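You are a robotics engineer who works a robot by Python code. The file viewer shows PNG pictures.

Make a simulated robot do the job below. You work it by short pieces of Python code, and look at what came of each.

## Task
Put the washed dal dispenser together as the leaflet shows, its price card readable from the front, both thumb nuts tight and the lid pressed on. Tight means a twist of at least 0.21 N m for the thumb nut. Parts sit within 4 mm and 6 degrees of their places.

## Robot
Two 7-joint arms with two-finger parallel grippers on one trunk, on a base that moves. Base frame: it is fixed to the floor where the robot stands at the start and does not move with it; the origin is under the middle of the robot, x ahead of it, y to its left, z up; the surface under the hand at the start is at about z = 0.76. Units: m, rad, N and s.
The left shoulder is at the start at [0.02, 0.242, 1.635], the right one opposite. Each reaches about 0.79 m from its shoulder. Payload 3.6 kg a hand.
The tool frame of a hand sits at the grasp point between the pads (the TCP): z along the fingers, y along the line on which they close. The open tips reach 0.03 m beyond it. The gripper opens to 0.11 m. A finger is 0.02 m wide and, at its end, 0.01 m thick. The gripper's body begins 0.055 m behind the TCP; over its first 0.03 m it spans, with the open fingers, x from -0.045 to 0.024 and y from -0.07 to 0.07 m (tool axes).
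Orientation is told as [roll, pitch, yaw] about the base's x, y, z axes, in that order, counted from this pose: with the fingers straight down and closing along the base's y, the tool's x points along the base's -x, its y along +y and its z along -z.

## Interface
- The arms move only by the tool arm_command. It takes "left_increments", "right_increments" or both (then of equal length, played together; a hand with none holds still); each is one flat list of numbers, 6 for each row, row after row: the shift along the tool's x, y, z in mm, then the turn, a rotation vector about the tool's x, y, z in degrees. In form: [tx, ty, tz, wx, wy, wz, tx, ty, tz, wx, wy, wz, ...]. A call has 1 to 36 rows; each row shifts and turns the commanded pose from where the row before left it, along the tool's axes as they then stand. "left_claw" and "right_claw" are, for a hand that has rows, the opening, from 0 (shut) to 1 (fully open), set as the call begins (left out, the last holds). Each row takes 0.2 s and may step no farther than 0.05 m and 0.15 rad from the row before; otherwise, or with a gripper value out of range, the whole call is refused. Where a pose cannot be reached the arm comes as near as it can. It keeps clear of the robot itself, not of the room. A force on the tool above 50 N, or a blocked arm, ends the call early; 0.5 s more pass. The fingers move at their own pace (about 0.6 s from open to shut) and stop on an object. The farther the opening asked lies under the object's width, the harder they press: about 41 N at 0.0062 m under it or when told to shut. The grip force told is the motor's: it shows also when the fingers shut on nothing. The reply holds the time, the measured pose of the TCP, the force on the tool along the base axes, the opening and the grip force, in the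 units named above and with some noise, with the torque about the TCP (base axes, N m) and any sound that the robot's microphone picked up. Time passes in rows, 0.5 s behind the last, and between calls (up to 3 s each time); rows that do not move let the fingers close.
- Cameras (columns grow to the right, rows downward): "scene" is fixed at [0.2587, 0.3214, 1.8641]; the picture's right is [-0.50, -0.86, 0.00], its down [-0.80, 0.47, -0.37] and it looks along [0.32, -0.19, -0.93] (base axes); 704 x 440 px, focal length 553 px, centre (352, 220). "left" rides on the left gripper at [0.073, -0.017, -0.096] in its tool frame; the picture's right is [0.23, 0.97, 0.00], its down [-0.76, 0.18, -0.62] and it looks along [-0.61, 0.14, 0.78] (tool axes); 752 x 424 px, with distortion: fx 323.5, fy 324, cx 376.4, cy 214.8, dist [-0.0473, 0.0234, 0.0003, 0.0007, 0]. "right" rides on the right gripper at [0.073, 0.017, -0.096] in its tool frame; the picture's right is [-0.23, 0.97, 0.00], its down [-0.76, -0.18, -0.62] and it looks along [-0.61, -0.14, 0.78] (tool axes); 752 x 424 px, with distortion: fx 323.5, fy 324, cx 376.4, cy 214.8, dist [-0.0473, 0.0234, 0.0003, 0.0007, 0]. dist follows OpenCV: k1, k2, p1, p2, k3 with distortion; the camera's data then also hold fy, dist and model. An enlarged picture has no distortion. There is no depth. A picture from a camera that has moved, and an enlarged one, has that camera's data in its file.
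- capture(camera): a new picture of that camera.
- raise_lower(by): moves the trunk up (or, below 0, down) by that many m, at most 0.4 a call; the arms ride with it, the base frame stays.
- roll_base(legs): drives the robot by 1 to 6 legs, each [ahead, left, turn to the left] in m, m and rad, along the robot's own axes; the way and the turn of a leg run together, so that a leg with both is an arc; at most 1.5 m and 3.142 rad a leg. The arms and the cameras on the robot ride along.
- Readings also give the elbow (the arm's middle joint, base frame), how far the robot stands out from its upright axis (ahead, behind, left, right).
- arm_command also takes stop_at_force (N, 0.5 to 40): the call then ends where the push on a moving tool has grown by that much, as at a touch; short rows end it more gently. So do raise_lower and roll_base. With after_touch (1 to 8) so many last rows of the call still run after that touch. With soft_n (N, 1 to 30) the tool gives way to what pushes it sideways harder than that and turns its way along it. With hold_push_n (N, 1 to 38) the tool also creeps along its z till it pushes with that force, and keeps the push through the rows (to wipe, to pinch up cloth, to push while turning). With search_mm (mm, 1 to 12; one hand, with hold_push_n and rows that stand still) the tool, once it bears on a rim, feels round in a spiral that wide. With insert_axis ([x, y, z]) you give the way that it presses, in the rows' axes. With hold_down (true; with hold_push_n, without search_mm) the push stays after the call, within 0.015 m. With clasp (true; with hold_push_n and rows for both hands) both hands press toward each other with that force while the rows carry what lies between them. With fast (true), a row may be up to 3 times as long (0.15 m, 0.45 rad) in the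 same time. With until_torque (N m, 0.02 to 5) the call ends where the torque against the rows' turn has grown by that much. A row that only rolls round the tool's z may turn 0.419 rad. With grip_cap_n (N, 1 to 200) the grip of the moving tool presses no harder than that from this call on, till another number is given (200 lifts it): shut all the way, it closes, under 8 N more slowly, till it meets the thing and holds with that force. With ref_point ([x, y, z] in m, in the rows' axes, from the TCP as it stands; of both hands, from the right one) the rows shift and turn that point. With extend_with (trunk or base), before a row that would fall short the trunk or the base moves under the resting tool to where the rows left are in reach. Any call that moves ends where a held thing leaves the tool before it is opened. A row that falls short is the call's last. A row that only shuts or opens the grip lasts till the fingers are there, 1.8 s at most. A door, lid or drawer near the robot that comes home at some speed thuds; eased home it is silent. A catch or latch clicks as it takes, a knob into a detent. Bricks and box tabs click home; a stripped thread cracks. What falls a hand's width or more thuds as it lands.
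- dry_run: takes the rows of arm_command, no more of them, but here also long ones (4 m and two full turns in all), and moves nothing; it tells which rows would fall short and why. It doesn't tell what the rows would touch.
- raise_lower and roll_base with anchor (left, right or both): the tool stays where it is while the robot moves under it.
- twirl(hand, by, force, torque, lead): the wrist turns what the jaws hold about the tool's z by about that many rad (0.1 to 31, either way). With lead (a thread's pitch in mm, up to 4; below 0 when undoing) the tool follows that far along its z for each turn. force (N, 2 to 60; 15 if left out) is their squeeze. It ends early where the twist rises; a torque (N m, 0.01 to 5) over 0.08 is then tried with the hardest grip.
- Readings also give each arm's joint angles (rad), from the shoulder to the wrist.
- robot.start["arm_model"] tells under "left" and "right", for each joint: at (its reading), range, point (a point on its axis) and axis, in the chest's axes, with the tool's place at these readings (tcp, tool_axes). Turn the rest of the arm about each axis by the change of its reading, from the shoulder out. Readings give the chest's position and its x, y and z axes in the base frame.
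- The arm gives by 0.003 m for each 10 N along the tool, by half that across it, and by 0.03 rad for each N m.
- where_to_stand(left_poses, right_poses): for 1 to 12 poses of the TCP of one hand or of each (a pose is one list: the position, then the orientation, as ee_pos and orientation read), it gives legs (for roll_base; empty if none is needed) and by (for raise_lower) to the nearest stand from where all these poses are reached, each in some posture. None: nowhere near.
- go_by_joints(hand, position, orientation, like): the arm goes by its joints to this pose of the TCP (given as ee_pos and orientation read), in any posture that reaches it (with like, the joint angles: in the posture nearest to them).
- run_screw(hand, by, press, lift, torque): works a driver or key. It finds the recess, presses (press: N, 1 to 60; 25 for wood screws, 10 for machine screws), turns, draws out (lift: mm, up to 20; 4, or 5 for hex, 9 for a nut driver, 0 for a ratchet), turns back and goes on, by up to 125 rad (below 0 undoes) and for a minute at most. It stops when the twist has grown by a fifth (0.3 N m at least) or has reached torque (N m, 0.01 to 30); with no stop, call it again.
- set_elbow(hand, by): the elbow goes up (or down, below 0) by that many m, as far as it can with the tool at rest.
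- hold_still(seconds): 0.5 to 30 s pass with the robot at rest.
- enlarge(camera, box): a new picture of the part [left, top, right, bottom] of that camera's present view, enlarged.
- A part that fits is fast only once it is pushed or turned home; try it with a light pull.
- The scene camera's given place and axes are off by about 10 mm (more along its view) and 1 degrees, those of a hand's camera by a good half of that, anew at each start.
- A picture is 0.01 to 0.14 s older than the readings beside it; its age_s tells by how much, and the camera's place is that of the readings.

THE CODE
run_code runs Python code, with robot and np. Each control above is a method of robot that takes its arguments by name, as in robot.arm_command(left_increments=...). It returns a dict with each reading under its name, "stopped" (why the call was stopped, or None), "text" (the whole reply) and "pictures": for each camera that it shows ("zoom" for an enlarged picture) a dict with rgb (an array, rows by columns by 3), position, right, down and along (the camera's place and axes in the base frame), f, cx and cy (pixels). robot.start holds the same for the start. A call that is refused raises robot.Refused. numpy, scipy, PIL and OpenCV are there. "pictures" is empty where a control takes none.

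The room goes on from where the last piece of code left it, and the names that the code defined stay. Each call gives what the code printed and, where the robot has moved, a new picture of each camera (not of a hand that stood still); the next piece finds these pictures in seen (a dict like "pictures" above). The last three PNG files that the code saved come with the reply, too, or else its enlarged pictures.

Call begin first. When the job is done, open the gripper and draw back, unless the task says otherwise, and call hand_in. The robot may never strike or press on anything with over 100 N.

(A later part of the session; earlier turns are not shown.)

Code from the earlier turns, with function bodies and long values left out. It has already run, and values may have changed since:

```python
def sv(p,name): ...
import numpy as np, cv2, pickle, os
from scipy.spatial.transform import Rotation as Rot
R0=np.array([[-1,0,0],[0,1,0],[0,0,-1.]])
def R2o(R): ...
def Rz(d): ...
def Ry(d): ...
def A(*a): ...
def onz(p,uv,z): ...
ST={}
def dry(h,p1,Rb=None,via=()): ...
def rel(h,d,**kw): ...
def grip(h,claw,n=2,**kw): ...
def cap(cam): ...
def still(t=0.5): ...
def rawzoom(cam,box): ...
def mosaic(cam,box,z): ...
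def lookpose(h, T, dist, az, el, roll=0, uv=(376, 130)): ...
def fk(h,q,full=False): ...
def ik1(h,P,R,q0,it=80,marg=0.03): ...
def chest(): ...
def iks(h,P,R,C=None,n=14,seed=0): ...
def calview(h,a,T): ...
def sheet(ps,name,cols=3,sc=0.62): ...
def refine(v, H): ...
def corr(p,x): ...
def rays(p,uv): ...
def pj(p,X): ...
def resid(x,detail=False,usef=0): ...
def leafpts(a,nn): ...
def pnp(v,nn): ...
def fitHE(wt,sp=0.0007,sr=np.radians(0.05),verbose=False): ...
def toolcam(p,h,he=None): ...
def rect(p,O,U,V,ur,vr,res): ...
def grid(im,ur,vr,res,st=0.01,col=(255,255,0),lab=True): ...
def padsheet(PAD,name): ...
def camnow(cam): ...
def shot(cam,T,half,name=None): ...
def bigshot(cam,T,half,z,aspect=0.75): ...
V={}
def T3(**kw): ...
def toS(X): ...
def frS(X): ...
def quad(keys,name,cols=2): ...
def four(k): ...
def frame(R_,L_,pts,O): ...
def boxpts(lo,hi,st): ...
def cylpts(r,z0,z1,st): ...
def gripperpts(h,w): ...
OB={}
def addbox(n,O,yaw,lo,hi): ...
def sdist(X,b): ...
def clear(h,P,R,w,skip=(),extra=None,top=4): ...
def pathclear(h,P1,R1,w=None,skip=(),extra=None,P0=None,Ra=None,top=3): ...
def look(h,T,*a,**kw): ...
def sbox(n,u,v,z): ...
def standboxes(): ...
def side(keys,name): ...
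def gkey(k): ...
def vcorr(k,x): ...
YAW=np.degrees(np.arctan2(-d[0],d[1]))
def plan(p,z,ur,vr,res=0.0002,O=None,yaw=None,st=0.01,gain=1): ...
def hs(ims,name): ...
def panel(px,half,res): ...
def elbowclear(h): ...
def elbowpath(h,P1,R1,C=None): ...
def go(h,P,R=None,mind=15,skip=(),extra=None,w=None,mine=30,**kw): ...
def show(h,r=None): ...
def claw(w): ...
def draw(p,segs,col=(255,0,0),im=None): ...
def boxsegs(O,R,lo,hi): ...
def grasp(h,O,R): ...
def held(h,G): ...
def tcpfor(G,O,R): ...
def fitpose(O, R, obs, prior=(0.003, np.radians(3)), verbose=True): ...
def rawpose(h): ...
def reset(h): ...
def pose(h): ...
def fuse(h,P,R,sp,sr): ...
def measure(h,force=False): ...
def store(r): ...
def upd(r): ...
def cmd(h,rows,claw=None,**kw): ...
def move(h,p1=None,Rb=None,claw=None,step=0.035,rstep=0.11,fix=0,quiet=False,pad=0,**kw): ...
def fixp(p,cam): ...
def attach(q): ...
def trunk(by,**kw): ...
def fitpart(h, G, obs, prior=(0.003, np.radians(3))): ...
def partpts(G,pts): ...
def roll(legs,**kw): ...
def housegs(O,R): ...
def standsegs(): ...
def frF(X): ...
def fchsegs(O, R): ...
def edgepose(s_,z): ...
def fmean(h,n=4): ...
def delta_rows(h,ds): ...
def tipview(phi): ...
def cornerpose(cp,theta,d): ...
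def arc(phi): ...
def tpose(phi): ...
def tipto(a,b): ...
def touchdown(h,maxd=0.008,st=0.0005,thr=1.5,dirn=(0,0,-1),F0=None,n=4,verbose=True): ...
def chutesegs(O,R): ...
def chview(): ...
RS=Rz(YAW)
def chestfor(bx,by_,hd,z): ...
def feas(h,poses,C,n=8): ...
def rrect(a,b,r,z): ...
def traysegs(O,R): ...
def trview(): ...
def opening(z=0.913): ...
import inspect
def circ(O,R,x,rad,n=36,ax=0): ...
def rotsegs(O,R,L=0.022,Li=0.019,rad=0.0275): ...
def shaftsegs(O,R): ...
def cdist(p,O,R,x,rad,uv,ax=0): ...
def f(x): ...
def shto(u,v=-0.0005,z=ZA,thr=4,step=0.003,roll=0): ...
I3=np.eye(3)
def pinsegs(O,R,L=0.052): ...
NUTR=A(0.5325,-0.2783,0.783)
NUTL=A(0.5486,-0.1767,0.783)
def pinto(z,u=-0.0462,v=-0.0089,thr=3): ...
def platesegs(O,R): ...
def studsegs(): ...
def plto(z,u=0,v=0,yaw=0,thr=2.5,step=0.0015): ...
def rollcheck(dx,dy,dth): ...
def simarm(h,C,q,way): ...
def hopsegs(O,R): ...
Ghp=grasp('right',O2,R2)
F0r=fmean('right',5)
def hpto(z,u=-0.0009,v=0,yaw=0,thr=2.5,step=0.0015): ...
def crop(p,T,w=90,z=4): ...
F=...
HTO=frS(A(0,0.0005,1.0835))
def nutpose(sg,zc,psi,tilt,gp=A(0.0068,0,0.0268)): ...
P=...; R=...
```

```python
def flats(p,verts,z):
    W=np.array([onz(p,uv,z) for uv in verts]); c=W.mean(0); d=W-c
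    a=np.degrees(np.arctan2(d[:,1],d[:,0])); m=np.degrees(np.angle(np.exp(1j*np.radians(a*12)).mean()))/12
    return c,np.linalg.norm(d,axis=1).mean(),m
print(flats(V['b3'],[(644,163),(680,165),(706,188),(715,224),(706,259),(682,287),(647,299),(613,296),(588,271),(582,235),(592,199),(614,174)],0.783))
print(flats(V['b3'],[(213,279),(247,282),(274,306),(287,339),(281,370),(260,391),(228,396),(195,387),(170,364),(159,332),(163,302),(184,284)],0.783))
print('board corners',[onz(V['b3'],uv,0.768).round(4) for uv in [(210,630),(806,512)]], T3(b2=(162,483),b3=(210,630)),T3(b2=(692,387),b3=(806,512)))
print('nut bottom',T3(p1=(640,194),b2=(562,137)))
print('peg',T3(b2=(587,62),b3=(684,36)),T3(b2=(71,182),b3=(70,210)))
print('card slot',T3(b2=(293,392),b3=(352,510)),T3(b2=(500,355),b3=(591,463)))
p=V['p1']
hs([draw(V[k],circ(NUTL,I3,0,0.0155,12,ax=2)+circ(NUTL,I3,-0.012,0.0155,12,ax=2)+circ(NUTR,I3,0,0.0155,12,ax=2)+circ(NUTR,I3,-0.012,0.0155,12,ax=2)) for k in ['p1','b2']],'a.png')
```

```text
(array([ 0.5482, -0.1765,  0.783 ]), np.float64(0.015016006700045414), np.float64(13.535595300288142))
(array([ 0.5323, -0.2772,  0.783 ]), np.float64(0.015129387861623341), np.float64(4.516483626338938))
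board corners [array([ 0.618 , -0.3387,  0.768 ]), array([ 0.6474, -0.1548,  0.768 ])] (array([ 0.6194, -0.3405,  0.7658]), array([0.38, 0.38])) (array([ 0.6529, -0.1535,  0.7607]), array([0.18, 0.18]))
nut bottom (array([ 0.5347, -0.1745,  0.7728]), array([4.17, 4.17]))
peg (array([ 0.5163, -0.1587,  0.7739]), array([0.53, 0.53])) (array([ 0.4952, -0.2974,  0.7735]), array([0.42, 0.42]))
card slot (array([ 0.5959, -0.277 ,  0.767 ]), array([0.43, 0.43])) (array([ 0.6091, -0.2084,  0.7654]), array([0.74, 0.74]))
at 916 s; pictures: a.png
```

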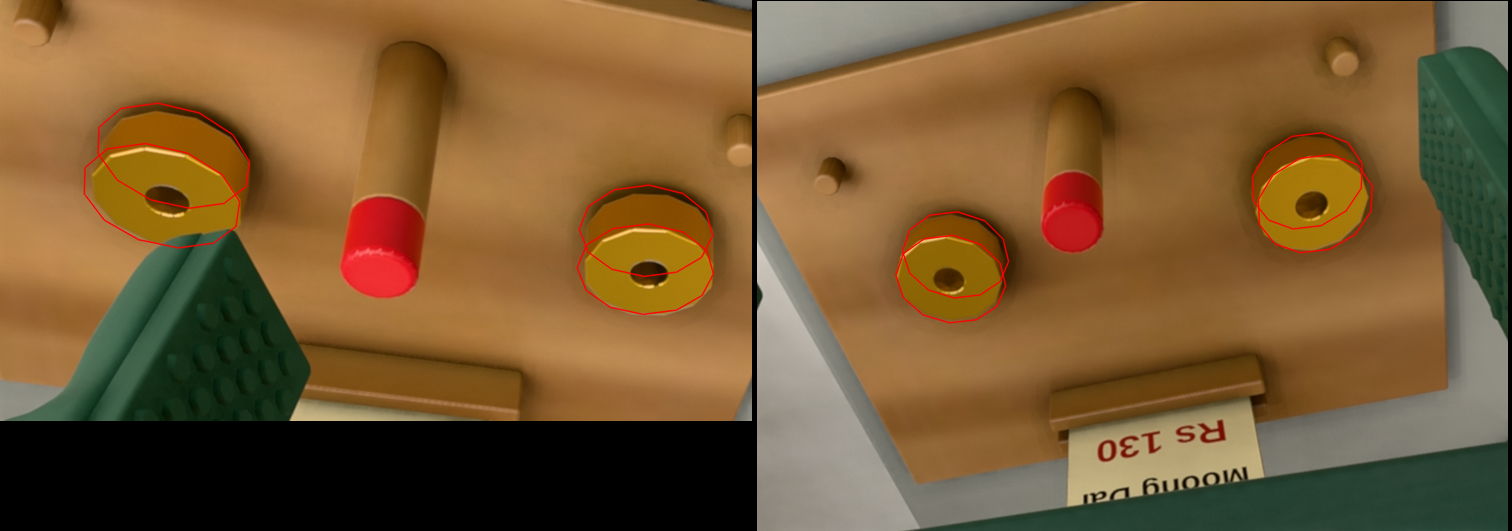

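```python
OB.pop('board',None)
addbox('bslab',A(0.5554,-0.2259,0),-9,A(-0.085,-0.1,0.76),A(0.085,0.1,0.766))
addbox('post',A(0.5058,-0.2275,0),0,A(-0.0075,-0.0075,0.76),A(0.0075,0.0075,0.812))
addbox('card',A(0.608,-0.2433,0),-8.4,A(-0.004,-0.031,0.76),A(0.004,0.031,0.825))
addbox('cslot',A(0.608,-0.2433,0),-8.4,A(-0.009,-0.036,0.76),A(0.009,0.036,0.778))
addbox('peg1',A(0.5163,-0.1587,0),0,A(-0.003,-0.003,0.76),A(0.003,0.003,0.776))
addbox('peg2',A(0.4952,-0.2974,0),0,A(-0.003,-0.003,0.76),A(0.003,0.003,0.776))
NUTL=A(0.5484,-0.1766,0.7825); NUTR=A(0.5324,-0.2776,0.7825)
GPN=A(0.005,0,0.0245)
for psi in (-1.5,-31.5,28.5):
    R=Rz(psi)@Ry(-45)@R0; P=NUTL+A(0,0,-0.0055)-R@GPN
    print(psi,P.round(4),clear('right',P,R,0.039))
    for z in (1.3,1.36,1.42): print('   ',z,feas('right',[(P,R)],chestfor(0.1196,0.121,4.7,z)))
R=Rz(-10.5)@R0; P=NUTR+A(0,0,0.0195); print(clear('right',P,R,0.04),[feas('right',[(P,R)],chestfor(0.1196,0.121,4.7,z)) for z in (1.3,1.36,1.42)])
for z in (1.36,1.42,1.48):
    C=chestfor(0.1196,0.121,4.7,z)
    print(z,feas('right',[nutpose(-1,0.944,YAW+90+d,45) for d in (-60,-30,0,30,60)],C),feas('left',[nutpose(1,0.944,YAW-90+d,45) for d in (-60,-30,0,30,60)],C))
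```

```text
-1.5 [ 0.5346 -0.1762  0.7979] [(3.6, 'fing', 'bslab'), (9.6, 'fing', 'table'), (9.8, 'fing', 'post'), (16.3, 'fing', 'peg1')]
    1.3 [np.float64(0.76)]
    1.36 [np.float64(1.06)]
    1.42 [np.float64(0.96)]
-31.5 [ 0.5366 -0.1694  0.7979] [(-2.4, 'wrist', 's_flange'), (-2.4, 'wrist', 's_plate2'), (-1.0, 'wrist', 's_ears'), (3.6, 'fing', 'bslab')]
    1.3 [np.float64(0.8)]
    1.36 [np.float64(0.84)]
    1.42 [np.float64(0.76)]
28.5 [ 0.5363 -0.1832  0.7979] [(3.6, 'fing', 'bslab'), (6.4, 'fing', 'post'), (7.0, 'fing', 'peg1'), (7.1, 'body', 'post')]
    1.3 [np.float64(0.89)]
    1.36 [np.float64(1.19)]
    1.42 [np.float64(0.89)]
[(6.0, 'fing', 'bslab'), (12.0, 'fing', 'table'), (16.4, 'fing', 'post'), (19.5, 'fing', 'peg2')] [[np.float64(1.09)], [np.float64(1.07)], [np.float64(0.66)]]
1.36 [np.float64(0.22), np.float64(0.25), np.float64(0.42), np.float64(0.66), np.float64(0.91)] [None, None, np.float64(0.52), np.float64(0.76), np.float64(0.78)]
1.42 [np.float64(0.44), np.float64(0.47), np.float64(0.63), np.float64(0.87), np.float64(1.1)] [None, None, np.float64(0.33), np.float64(0.66), np.float64(0.72)]
1.48 [np.float64(0.68), np.float64(0.72), np.float64(0.87), np.float64(1.12), np.float64(1.05)] [None, None, None, np.float64(0.51), np.float64(0.63)]
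at 916 s; pictures: none, as the robot has not moved
```

```python
Rn=Rz(-1.5)@Ry(-45)@R0; Pn=NUTL+A(0,0,-0.0055)-Rn@GPN
r=go('right',A(0.52,-0.10,1.14),Rz(-15)@Ry(-15)@R0)
r=go('right',A(0.53,-0.19,1.10),Rz(-1.5)@Ry(-25)@R0,claw=claw(0.04)); print(ST['right_elbow'],elbowclear('right'))
r=trunk(-0.075)
print(pathclear('right',A(0.535,-0.185,0.86),Rn),elbowpath('right',A(0.535,-0.185,0.86),Rn),dry('right',A(0.535,-0.185,0.86),Rn))
print(clear('right',Pn,Rn,0.039,top=9))
```

```text
right p [ 0.5199 -0.1001  1.1398] S [  64.5  -98.  1139.8] o [ -0.06 -14.9  -14.73] F [0.5, 0.9, 0.2] T [0.0, -0.01, 0.0] w 0.1099 gf 0.0 stop None
right p [ 0.5299 -0.1893  1.0999] S [ 113.9 -173.  1099.9] o [ -0.06 -24.92  -1.72] F [-1.2, -0.1, 0.6] T [0.01, 0.03, 0.02] w 0.0403 gf 0.0 stop None
[0.1959, -0.325, 1.2522] (108, 'shelf')
trunk [0.1243, 0.1207, 1.4122] L [0.5087, 0.3649, 1.1386] [0.3341, 0.5938, 1.3622] (114, 'lshelf') R [0.5303, -0.189, 1.0263] [0.2067, -0.3461, 1.1968] (98, 'shelf') None
[(38.9, 'fing', 'post', 1.0), (44.3, 'body', 's_flange', 1.0), (44.3, 'body', 's_plate2', 1.0)] ((87, 's_flange', 1.0), array([ 0.1616, -0.2649,  1.1349])) every row is in reach
[(3.6, 'fing', 'bslab'), (9.6, 'fing', 'table'), (9.8, 'fing', 'post'), (16.3, 'fing', 'peg1'), (19.2, 'body', 'post'), (31.5, 'cam', 'table'), (42.0, 'fing', 'cslot'), (42.1, 'body', 's_ears'), (46.6, 'fing', 'card')]
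at 920 s; pictures: scene, right, left
```

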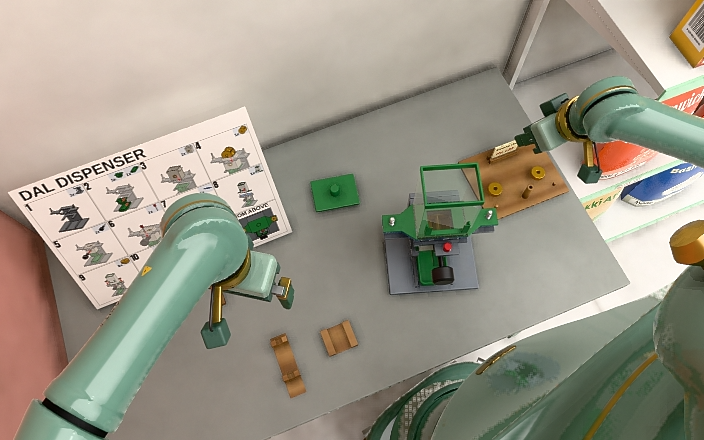

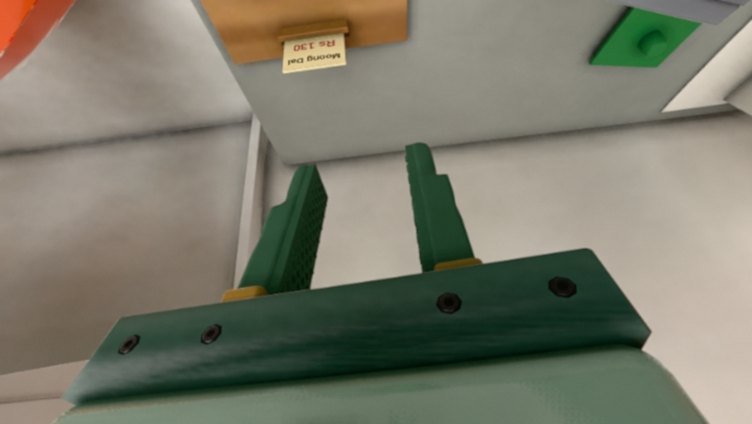

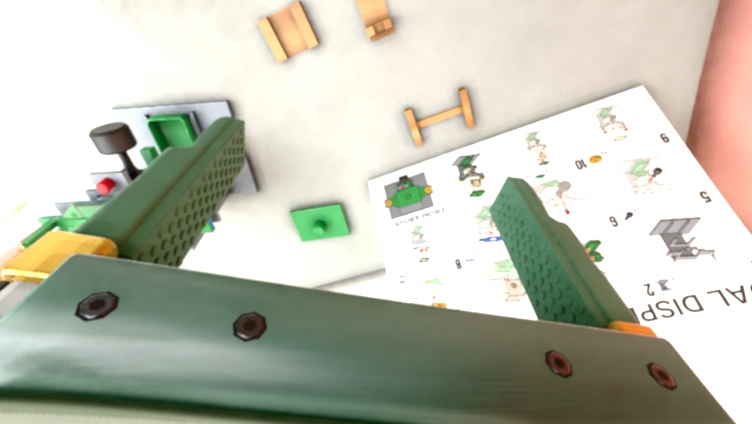

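```python
r=go('right',A(0.535,-0.185,0.86),Rn)
r=go('right',Pn+A(0,0,0.022),Rn,mind=5,fix=1); still(0.5)
def nutsegs(O,R,H=0.011):
    # O centre of the nut, R with x toward a flat
    Q=R@Rz(15)
    return circ(O,Q,H/2,0.015,12,ax=2)+circ(O,Q,-H/2,0.015,12,ax=2)+circ(O,Q,H/2,0.0043,12,ax=2)
NC=NUTL+A(0,0,-0.0055)
V['n1']=shot('right',NC+A(0,0,0.005),0.04)
hs([V['n1']['rgb'],draw(V['n1'],nutsegs(NC,Rz(-1.5)))],'a.png')
print(ST['right_elbow'])
```

```text
right p [ 0.5342 -0.1846  0.8589] S [ 115.6 -166.9  858.9] o [  0.06 -44.98  -0.69] F [-0.5, 0.1, 0.5] T [0.0, -0.01, 0.0] w 0.0403 gf 0.1 stop None
right p [ 0.5348 -0.1762  0.8196] S [ 112.3 -159.1  819.6] o [ -0.11 -45.03  -1.38] F [0.3, 0.1, 0.6] T [0.03, -0.02, 0.01] w 0.0403 gf 0.0 stop None
[0.1711, -0.2321, 1.1215]
at 924 s; pictures: scene, right, a.png
```

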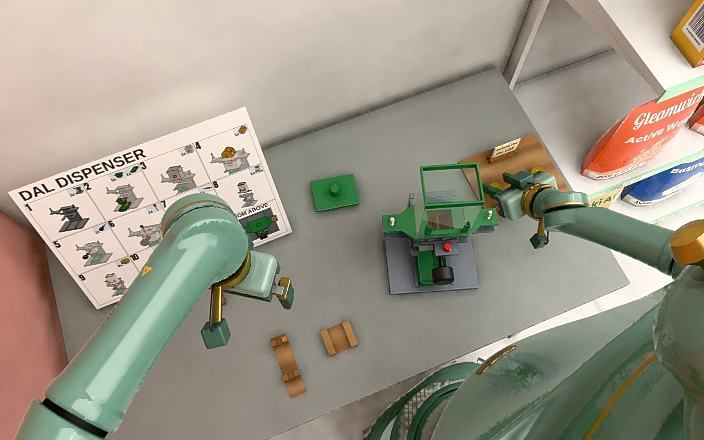

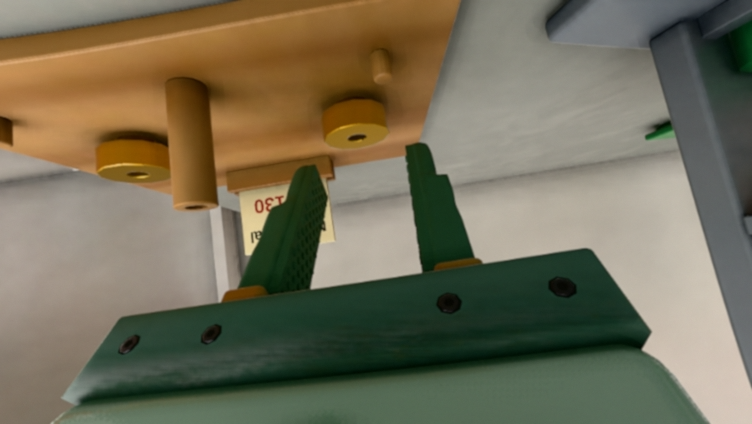

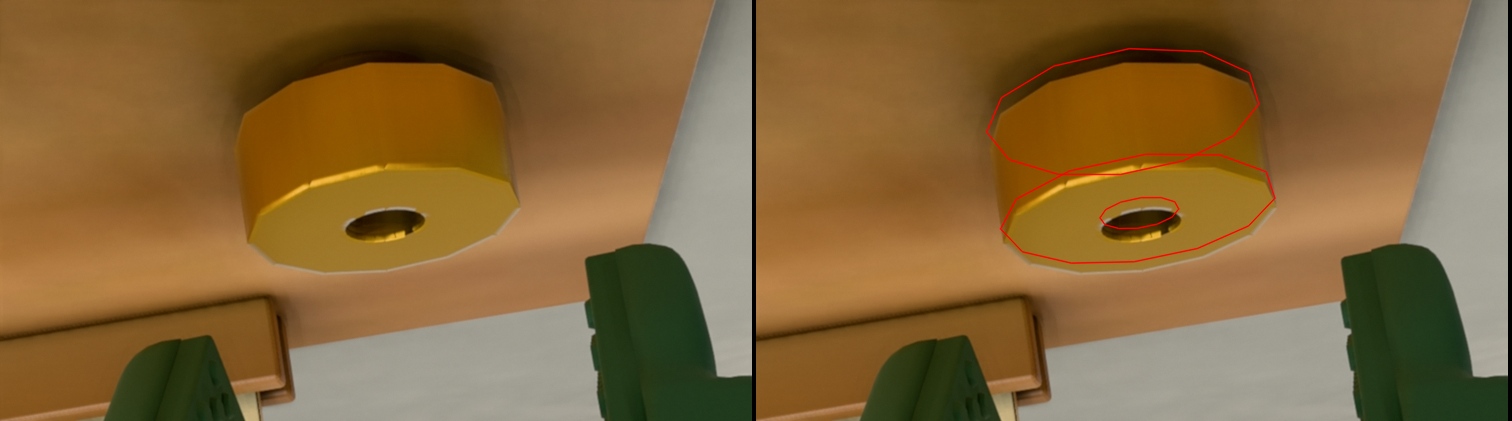

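```python
a=T3(n1=(385,224),b3=(648,234),b2=(556,204)); print(a)
NUTL=a[0]; NC=NUTL+A(0,0,-0.0055); Pn=NC-Rn@GPN
r=move('right',Pn,Rn,step=0.004,stop_at_force=3)
V['n2']=shot('right',NC,0.04)
F0r=fmean('right',4)
if not r['stopped']:
    r=grip('right',claw(0.0235),5); print(np.array(r['right_mean force'])-F0r)
V['n3']=shot('right',NC,0.04)
hs([draw(V[k],nutsegs(NC,Rz(-1.5))) for k in ['n2','n3']],'a.png')
```

```text
(array([ 0.5481, -0.1768,  0.7836]), array([0.32, 0.48, 0.77]))
right p [ 0.5347 -0.176   0.7988] S [ 112.2 -159.   798.8] o [ -0.11 -45.03  -1.38] F [-0.2, 0.1, -0.7] T [0.01, 0.01, 0.02] w 0.0403 gf 0.0 stop None
right p [ 0.5352 -0.1759  0.7987] S [ 112.5 -158.7  798.7] o [  0.   -45.03  -1.95] F [1.0, -2.0, 1.7] T [0.01, -0.04, 0.01] w 0.0283 gf 31.8 stop None
   > right_mean force: [0.39, -0.42, 0.88]
[ 0.66 -0.39  0.97]
at 927 s; pictures: scene, right, a.png
```

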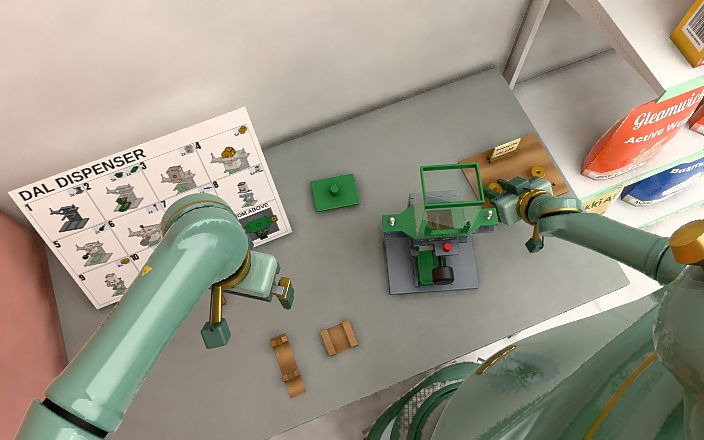

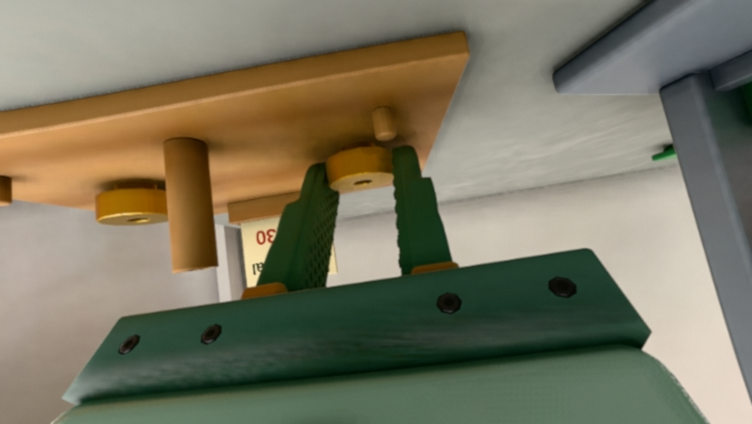

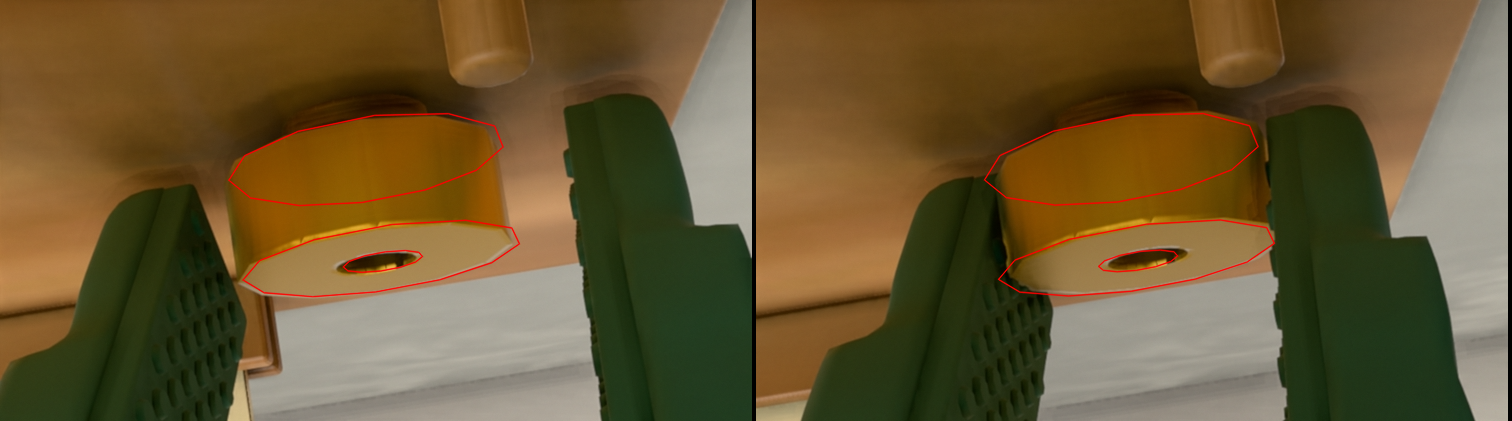

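```python
P,R=pose('right')
Gn=grasp('right',NC+A(0,0.001,0),Rz(-1.5))
r=move('right',P+A(0,0,0.025),R,step=0.003,stop_at_force=5); still(0.5)
O_,R_=held('right',Gn)
V['n4']=shot('right',O_,0.03)
hs([V['n4']['rgb'],draw(V['n4'],nutsegs(O_,R_))],'a.png'); print(Gn)
```

```text
right p [ 0.5355 -0.1754  0.8238] S [ 112.5 -158.1  823.8] o [  0.06 -44.92  -1.89] F [-0.5, 0.1, 0.0] T [-0.02, 0.02, 0.01] w 0.0283 gf 32.4 stop None
(array([0.0055, 0.0002, 0.0236]), array([[-0.7066, -0.0005, -0.7076],
       [-0.    ,  1.    , -0.0006],
       [ 0.7076, -0.0004, -0.7066]]))
at 930 s; pictures: scene, right, a.png
```

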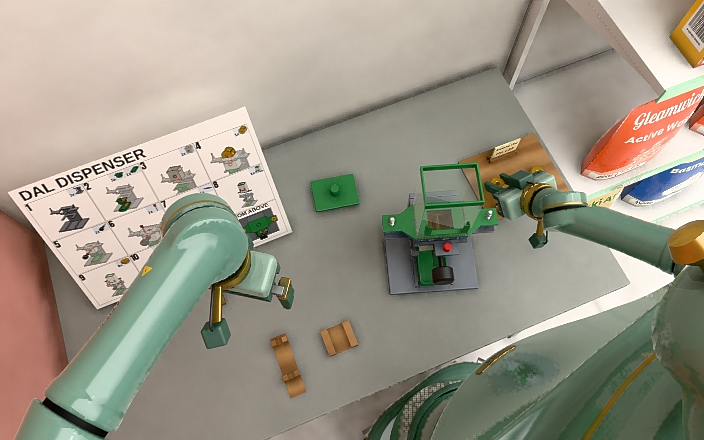

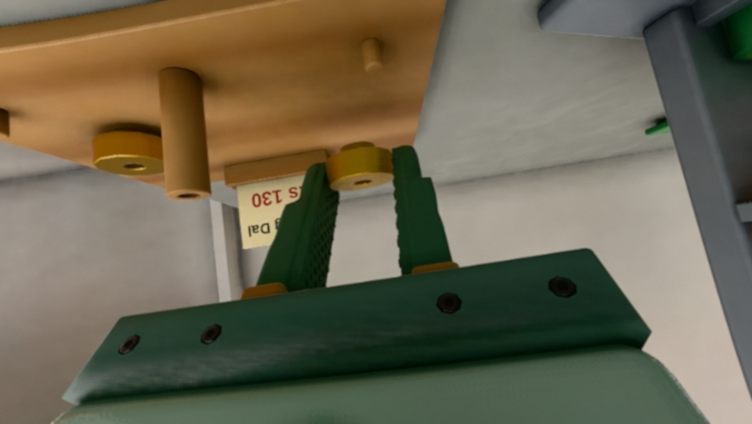

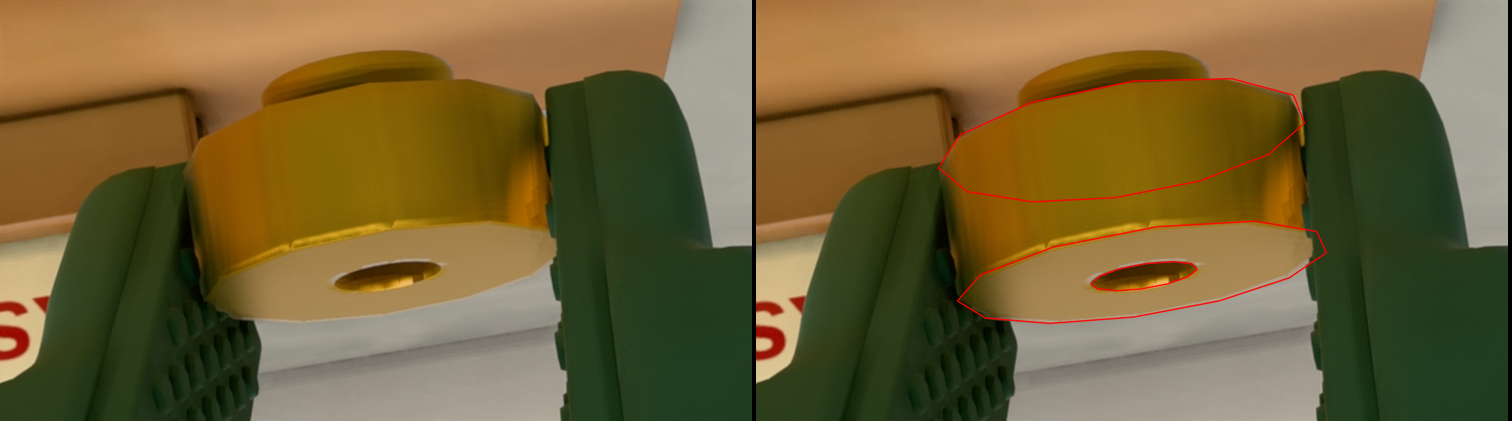

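```python
exn=partpts(Gn,boxpts(A(-0.012,-0.012,-0.0125),A(0.012,0.012,0.0055),0.008))
r=go('right',A(0.535,-0.19,0.87),Rn,extra=exn,mind=4,step=0.015)
r=go('right',A(0.535,-0.19,0.97),Rn,extra=exn,mind=10,step=0.02)
r=trunk(0.05)
def nutat(h,G,sg,z,d,du=0,dv=0):
    return tcpfor(G,frS(A(du,sg*0.0856+dv,z)),Rz(YAW-sg*90+d))
Pt,Rt=tcpfor(Gn,frS(A(0.01,-0.12,1.0)),Rz(YAW+90))
r=go('right',Pt,Rt,extra=exn,mind=10,step=0.02,rstep=0.08); print(ST['right_elbow'],elbowclear('right'))
Pt,Rt=nutat('right',Gn,-1,0.99,0)
r=go('right',Pt,Rt,extra=exn,mind=8,step=0.01)
Pt,Rt=nutat('right',Gn,-1,0.977,0)
r=move('right',Pt,Rt,step=0.004,fix=1); still(0.5)
O_,R_=held('right',Gn)
V['n5']=shot('right',frS(A(0,-0.0856,0.96)),0.04); V['n6']=shot('scene',frS(A(0,-0.0856,0.96)),0.04)
def nutsegs2(O,R): return nutsegs(O,R)+circ(O,R,-0.0125,0.008,16,ax=2)
hs([draw(V[k],studsegs(),col=(0,0,255),im=draw(V[k],nutsegs2(O_,R_))) for k in ['n5','n6']],'a.png'); sv(V['n5'],'b.png')
```

```text
right p [ 0.535  -0.1901  0.87  ] S [ 118.8 -171.4  870. ] o [  0.63 -45.15  -1.83] F [-0.2, 0.2, -1.1] T [-0.01, 0.03, 0.02] w 0.0283 gf 32.2 stop None
right p [ 0.5353 -0.1897  0.97  ] S [ 118.8 -170.9  970. ] o [  0.63 -45.15  -1.83] F [-0.1, -0.5, -1.7] T [-0.02, 0.01, -0.01] w 0.0283 gf 32.2 stop None
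trunk [0.1219, 0.1209, 1.4603] L [0.5086, 0.3649, 1.1863] [0.3331, 0.5922, 1.4172] (112, 'lshelf') R [0.5352, -0.1903, 1.0191] [0.1216, -0.268, 1.1877] (140, 'shelf') None
right p [ 0.456  -0.1067  1.0215] S [  10.6 -132.8 1021.5] o [ -0.17 -44.75  62.74] F [0.0, 0.0, -0.5] T [-0.01, -0.01, 0.0] w 0.0283 gf 32.1 stop None
[0.2292, -0.3917, 1.3247] (84, 'shelf')
right p [ 0.4618 -0.0704  1.0099] S [  -0.7  -97.8 1009.9] o [ -0.11 -44.69  63.37] F [-0.1, 0.1, -0.3] T [-0.01, 0.02, 0.02] w 0.0283 gf 31.8 stop None
right p [ 0.4622 -0.0713  0.9978] S [  0.1 -98.5 997.8] o [ -0.17 -45.21  63.08] F [-0.1, -0.4, -0.9] T [0.03, 0.04, -0.01] w 0.0283 gf 32.1 stop None
at 940 s; pictures: scene, right, left, a.png, b.png
```

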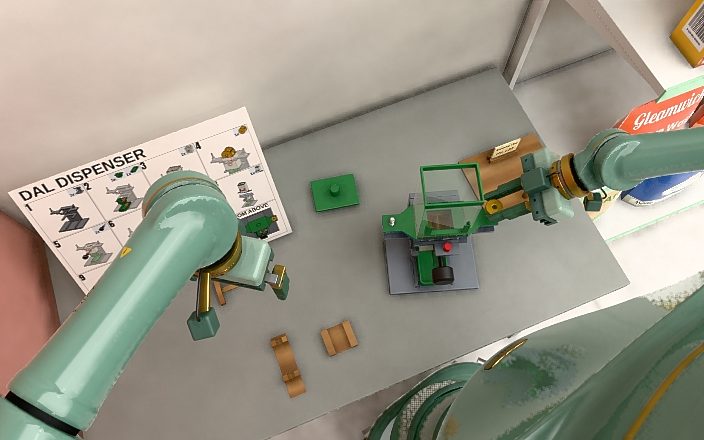

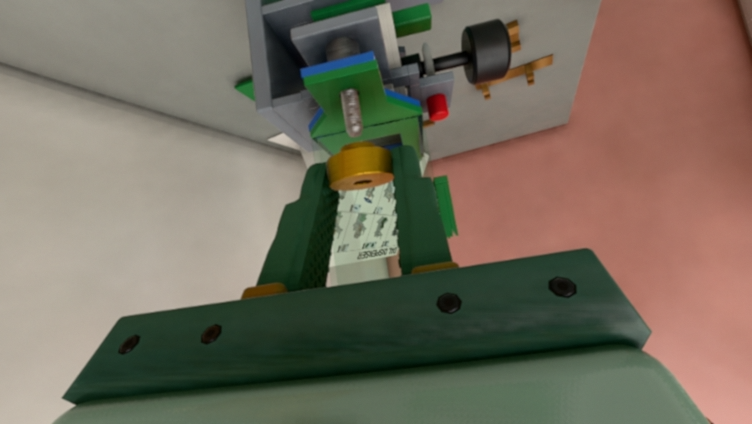

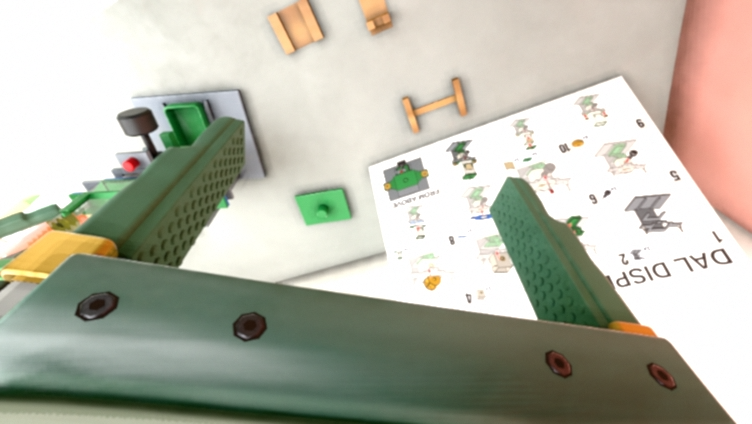

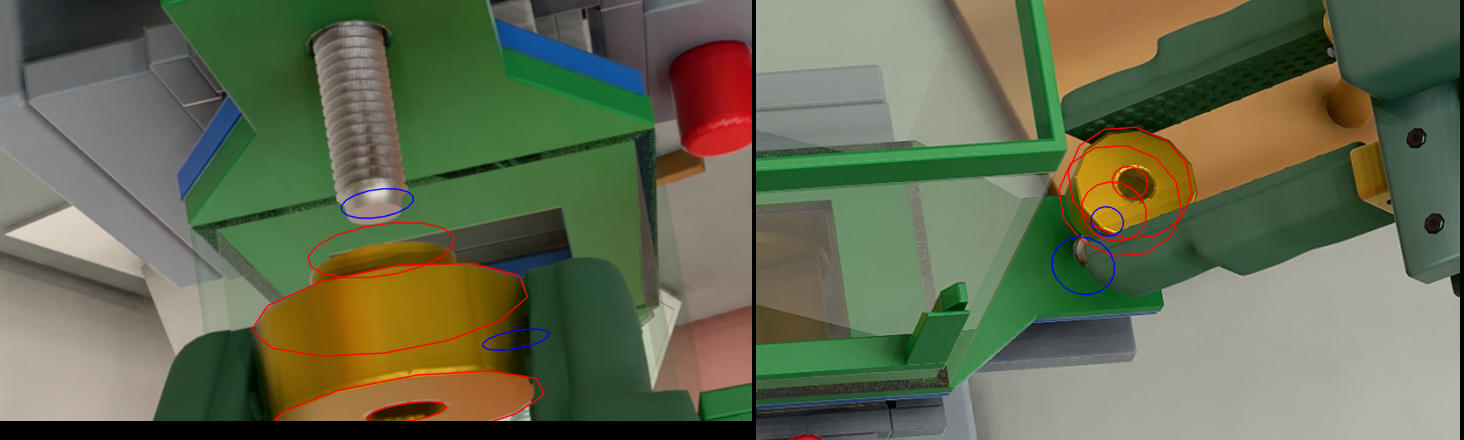

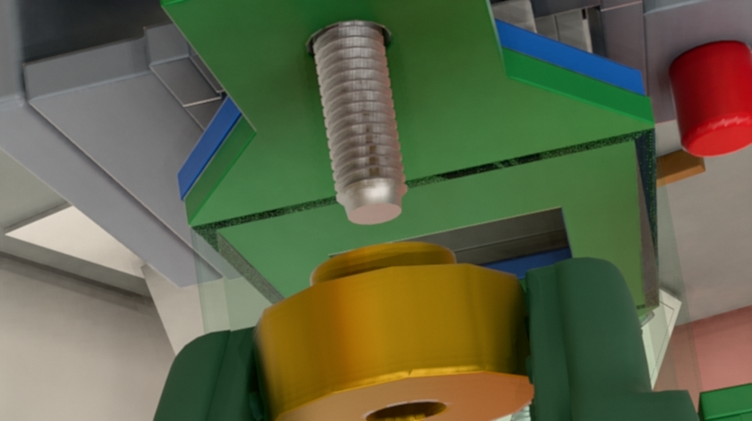

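```python
def nutsegs2(O,R): return nutsegs(O,R)+circ(O,R,-0.0103,0.008,16,ax=2)
def screwrows(gp,up,ang,dz,n):
    # turn by ang (deg, + = anticlockwise from above) about the vertical through tool point gp; up = vertical in tool axes; dz in m
    Q=Rot.from_rotvec(np.array(up)*np.radians(ang/n)).as_matrix()
    t=gp-Q@gp+np.array(up)*dz/n
    return [list(t*1000)+list(np.array(up)*ang/n)]*n
def flat(rows): return [float(x) for r_ in rows for x in r_]
GP_=Gn[0]; UP=Gn[1][:,2]
rows=screwrows(GP_,UP,60,0,8)
print(robot.dry_run(right_increments=flat(rows+screwrows(GP_,UP,-120,0,15)))['text'])
ims=[]
for ang,n in [(30,4),(30,4),(-60,8),(-60,8),(60,8),(60,8)]:
    r=cmd('right',screwrows(GP_,UP,ang,0,n)+[[0]*6])
    O_,R_=held('right',Gn); print((toS(O_)*1000).round(1),np.degrees(R2o(R_@R0)).round(1),ST['right_elbow'],elbowclear('right'),r['stopped'],np.round(ST['right_joint angles'],2))
    if elbowclear('right')[0]<35 or r['stopped']: break
    p=shot('right',frS(A(0,-0.0856,0.962)),0.02); ims.append(p)
    V['rh%d'%len(ims)]=p
hs([ims[i]['rgb'][:,150:600] for i in (1,2,3)],'a.png')
```

```text
every row is in reach
[  0.5 -86.5 977.3] [-0.1 -0.1 93.1] [0.2714, -0.3508, 1.284] (61, 'shelf') None [ 0.44  0.96 -1.1   1.58  2.1  -0.9  -1.28]
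[  0.8 -86.6 977.5] [ -0.2  -0.1 123.1] [0.3261, -0.3071, 1.2754] (63, 'shelf') None [ 0.64  0.78 -1.16  1.3   2.28 -1.48 -1.46]
[  0.9 -86.3 977.4] [ 0.2 -0.1 63.2] [0.2408, -0.371, 1.2939] (95, 'shelf') None [ 0.31  1.06 -1.15  1.82  1.3  -0.34 -0.45]
[  0.1 -85.4 977.2] [0.1 0.1 3.1] [0.0553, -0.1751, 1.169] (106, 's_hopper') None [-0.44  0.18 -0.26  2.02 -0.03 -0.95  0.72]
[  0.  -84.4 977. ] [ 0.  -0.1 63. ] [0.249, -0.372, 1.2957] (94, 'shelf') None [ 0.36  1.07 -1.22  1.83  1.23 -0.3  -0.39]
[ -0.3 -84.1 976.9] [ -0.1   0.1 123. ] [0.3385, -0.3055, 1.2861] (58, 'shelf') None [ 0.73  0.8  -1.33  1.31  2.34 -1.38 -1.51]
at 953 s; pictures: scene, right, a.png
```

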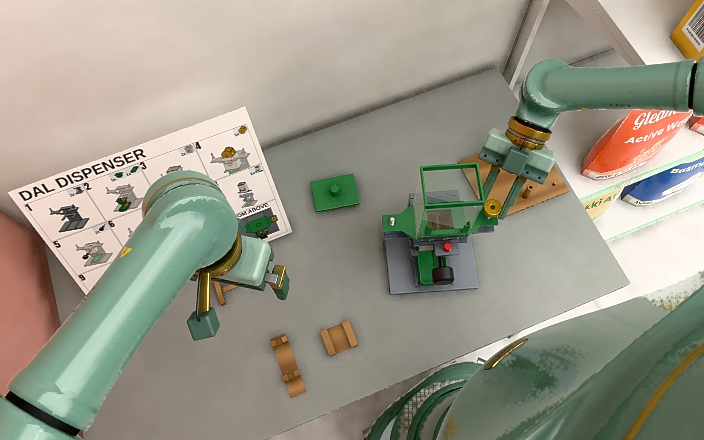

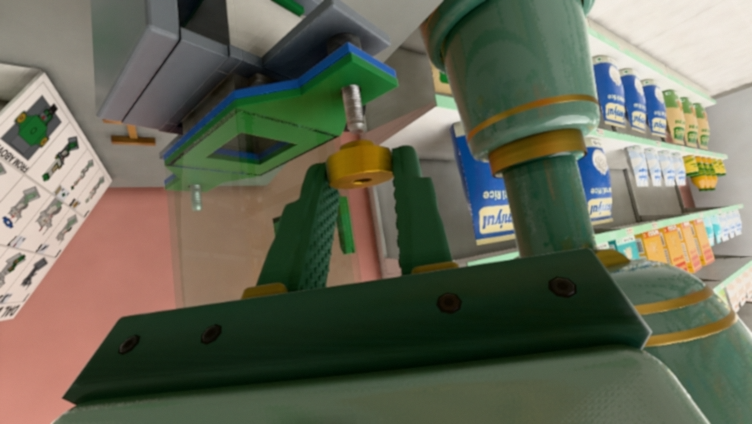

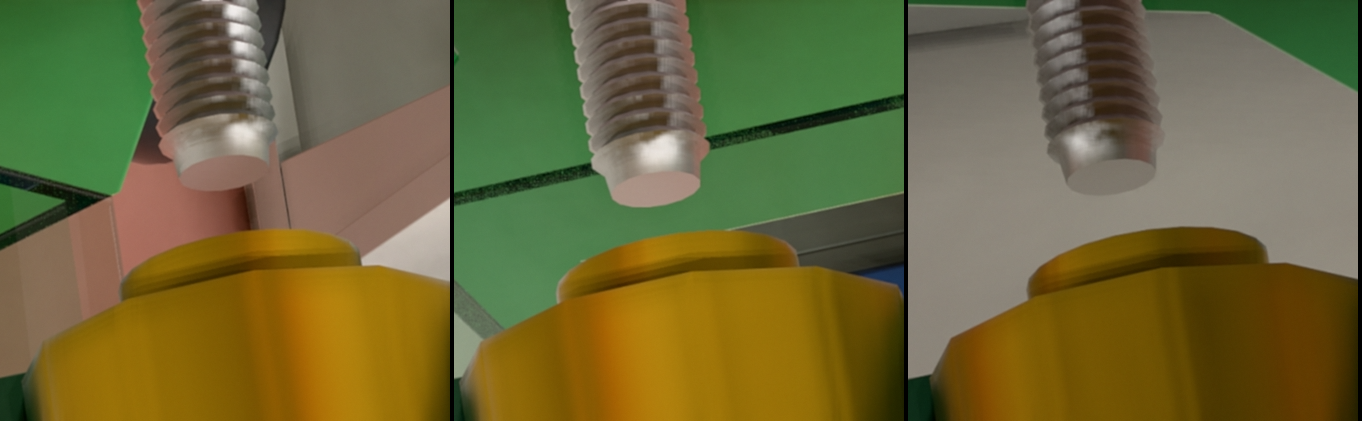

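```python
hs([V[k]['rgb'][:,150:600] for k in ('rh2','rh6','rh3','rh5')],'a.png')
print(r['text'])
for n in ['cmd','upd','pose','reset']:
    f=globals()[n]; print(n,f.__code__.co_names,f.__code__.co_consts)
```

```text
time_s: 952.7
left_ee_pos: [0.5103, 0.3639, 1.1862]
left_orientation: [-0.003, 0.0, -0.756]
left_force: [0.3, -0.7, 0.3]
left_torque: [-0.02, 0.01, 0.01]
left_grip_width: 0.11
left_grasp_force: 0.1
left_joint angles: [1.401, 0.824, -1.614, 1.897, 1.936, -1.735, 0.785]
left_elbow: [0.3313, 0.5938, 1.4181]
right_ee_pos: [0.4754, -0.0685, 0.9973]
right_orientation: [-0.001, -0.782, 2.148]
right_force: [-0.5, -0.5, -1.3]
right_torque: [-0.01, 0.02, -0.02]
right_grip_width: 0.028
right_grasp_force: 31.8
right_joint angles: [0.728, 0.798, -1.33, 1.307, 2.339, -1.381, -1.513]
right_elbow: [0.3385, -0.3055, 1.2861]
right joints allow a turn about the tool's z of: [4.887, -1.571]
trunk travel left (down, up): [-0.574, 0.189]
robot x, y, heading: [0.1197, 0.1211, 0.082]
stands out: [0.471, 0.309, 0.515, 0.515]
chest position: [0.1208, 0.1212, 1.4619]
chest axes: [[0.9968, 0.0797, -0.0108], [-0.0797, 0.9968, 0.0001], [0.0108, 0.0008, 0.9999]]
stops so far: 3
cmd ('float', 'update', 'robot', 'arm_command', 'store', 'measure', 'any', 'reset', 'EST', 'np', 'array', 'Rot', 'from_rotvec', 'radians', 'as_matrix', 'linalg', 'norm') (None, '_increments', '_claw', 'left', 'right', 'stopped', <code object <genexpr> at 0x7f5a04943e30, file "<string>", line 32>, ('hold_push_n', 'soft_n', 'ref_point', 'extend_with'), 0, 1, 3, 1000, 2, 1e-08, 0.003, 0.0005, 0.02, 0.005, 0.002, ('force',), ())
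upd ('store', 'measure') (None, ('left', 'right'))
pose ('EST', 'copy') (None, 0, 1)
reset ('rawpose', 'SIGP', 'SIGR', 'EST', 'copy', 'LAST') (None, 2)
at 953 s; pictures: a.png
```

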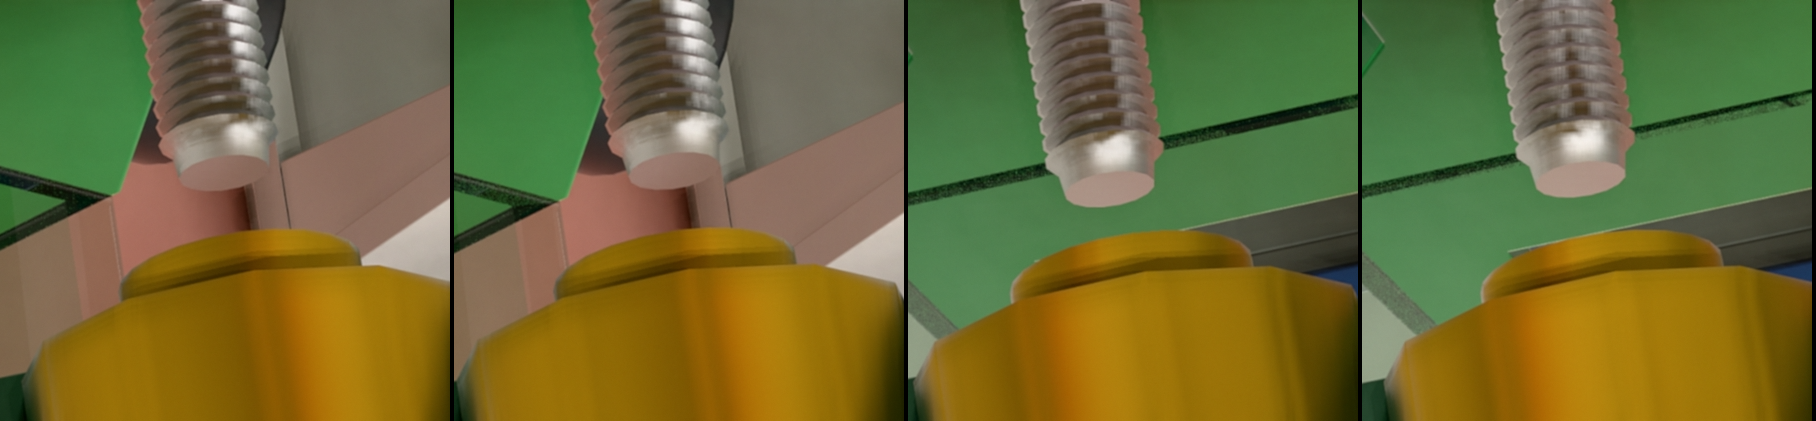

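```python
ims=[]
for k in range(6):
    ang=-120 if k%2==0 else 120
    r=cmd('right',screwrows(GP_,UP,ang,0,15)+[[0]*6])
    O_,R_=held('right',Gn); Pr,Rr_=rawpose('right')[:2]
    print((toS(O_)*1000).round(1),(toS(Pr+Rr_@GP_)*1000).round(1),np.degrees(R2o(R_@R0)).round(1),ST['right_elbow'],elbowclear('right'),r['stopped'],r['time_s'])
    if elbowclear('right')[0]<35 or r['stopped']: break
    ims.append(fixp(rawzoom('right',[310,110,417,170]),'right'))
hs([ims[i]['rgb'][:,200:500] for i in (0,2,4,1,3,5)],'a.png')
```

```text
[ -0.4 -84.2 976.7] [ -0.4 -84.3 976.7] [ 0.1 -0.2  3. ] [0.0625, -0.1956, 1.1714] (108, 's_hopper') None 956.5
[  0.7 -84.4 977.7] [  0.9 -84.5 978. ] [ -0.   -0.2 123.2] [0.3485, -0.3093, 1.3018] (52, 'shelf') None 960.1
[ -0.3 -83.7 977.5] [ -0.5 -83.7 977.4] [0.2 0.1 3. ] [0.0712, -0.2052, 1.1722] (106, 's_hopper') None 964.0
[ -0.3 -82.9 976. ] [ -0.5 -82.8 975.6] [  0.1  -0.2 123. ] [0.3446, -0.3089, 1.296] (53, 'shelf') None 967.6
[ -0.2 -84.6 976.8] [ -0.4 -85.1 976.9] [ 0.2 -0.   3. ] [0.0717, -0.2091, 1.1721] (108, 's_hopper') None 971.6
[ -0.8 -83.9 977.4] [ -1.  -83.6 977.4] [ -0.   -0.3 123.1] [0.3456, -0.3119, 1.2948] (52, 'shelf') None 975.4
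at 975 s; pictures: scene, a.png
```

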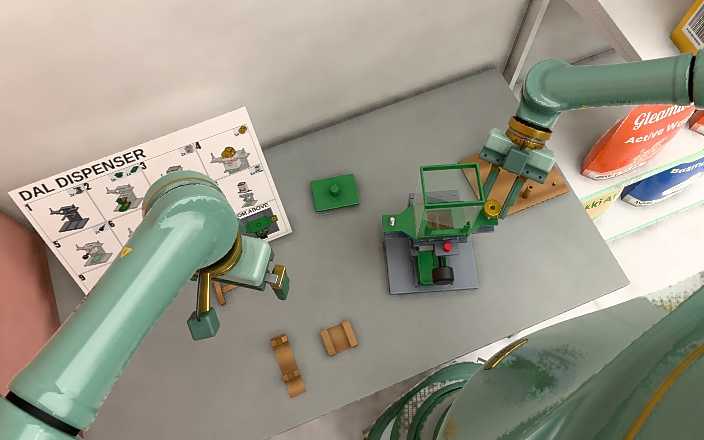

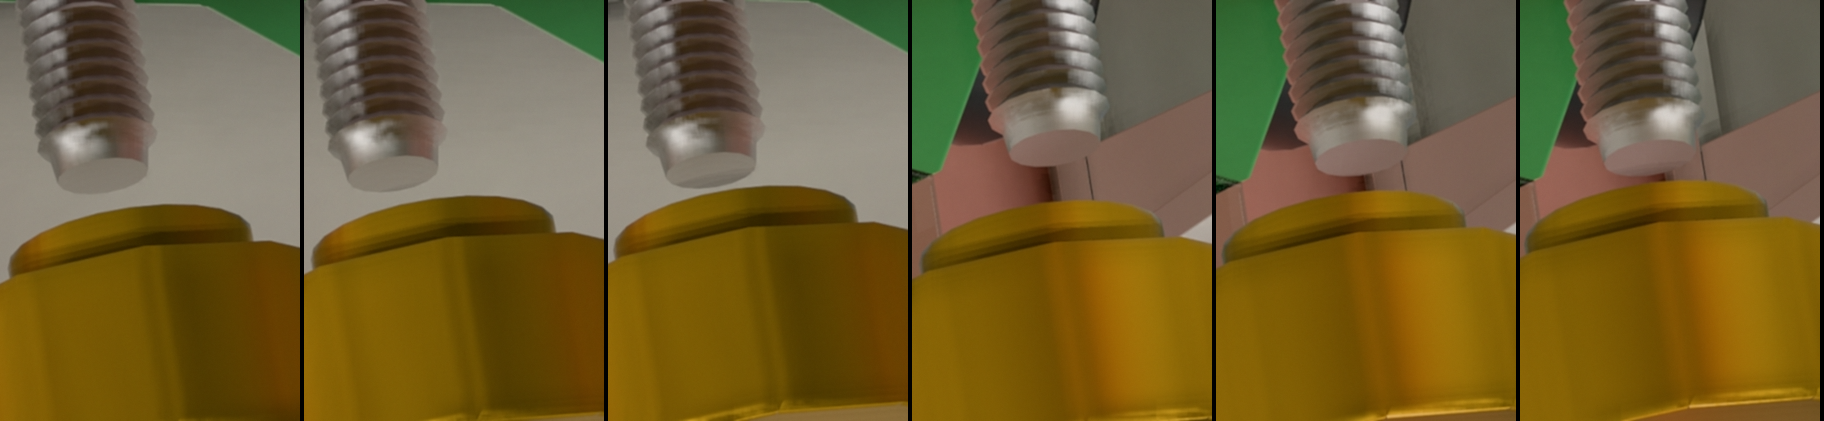

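```python
O_,R_=held('right',Gn)
V['n7']=shot('right',O_,0.03); V['n8']=shot('scene',O_,0.03)
hs([V['n7']['rgb'],draw(V['n7'],nutsegs2(O_,R_))],'a.png')
hs([V['n8']['rgb'],draw(V['n8'],nutsegs2(O_,R_))],'b.png'); print(ST['right_grip_width'],ST['right_grasp_force'])
```

```text
0.0287 31.9
at 975 s; pictures: a.png, b.png
```

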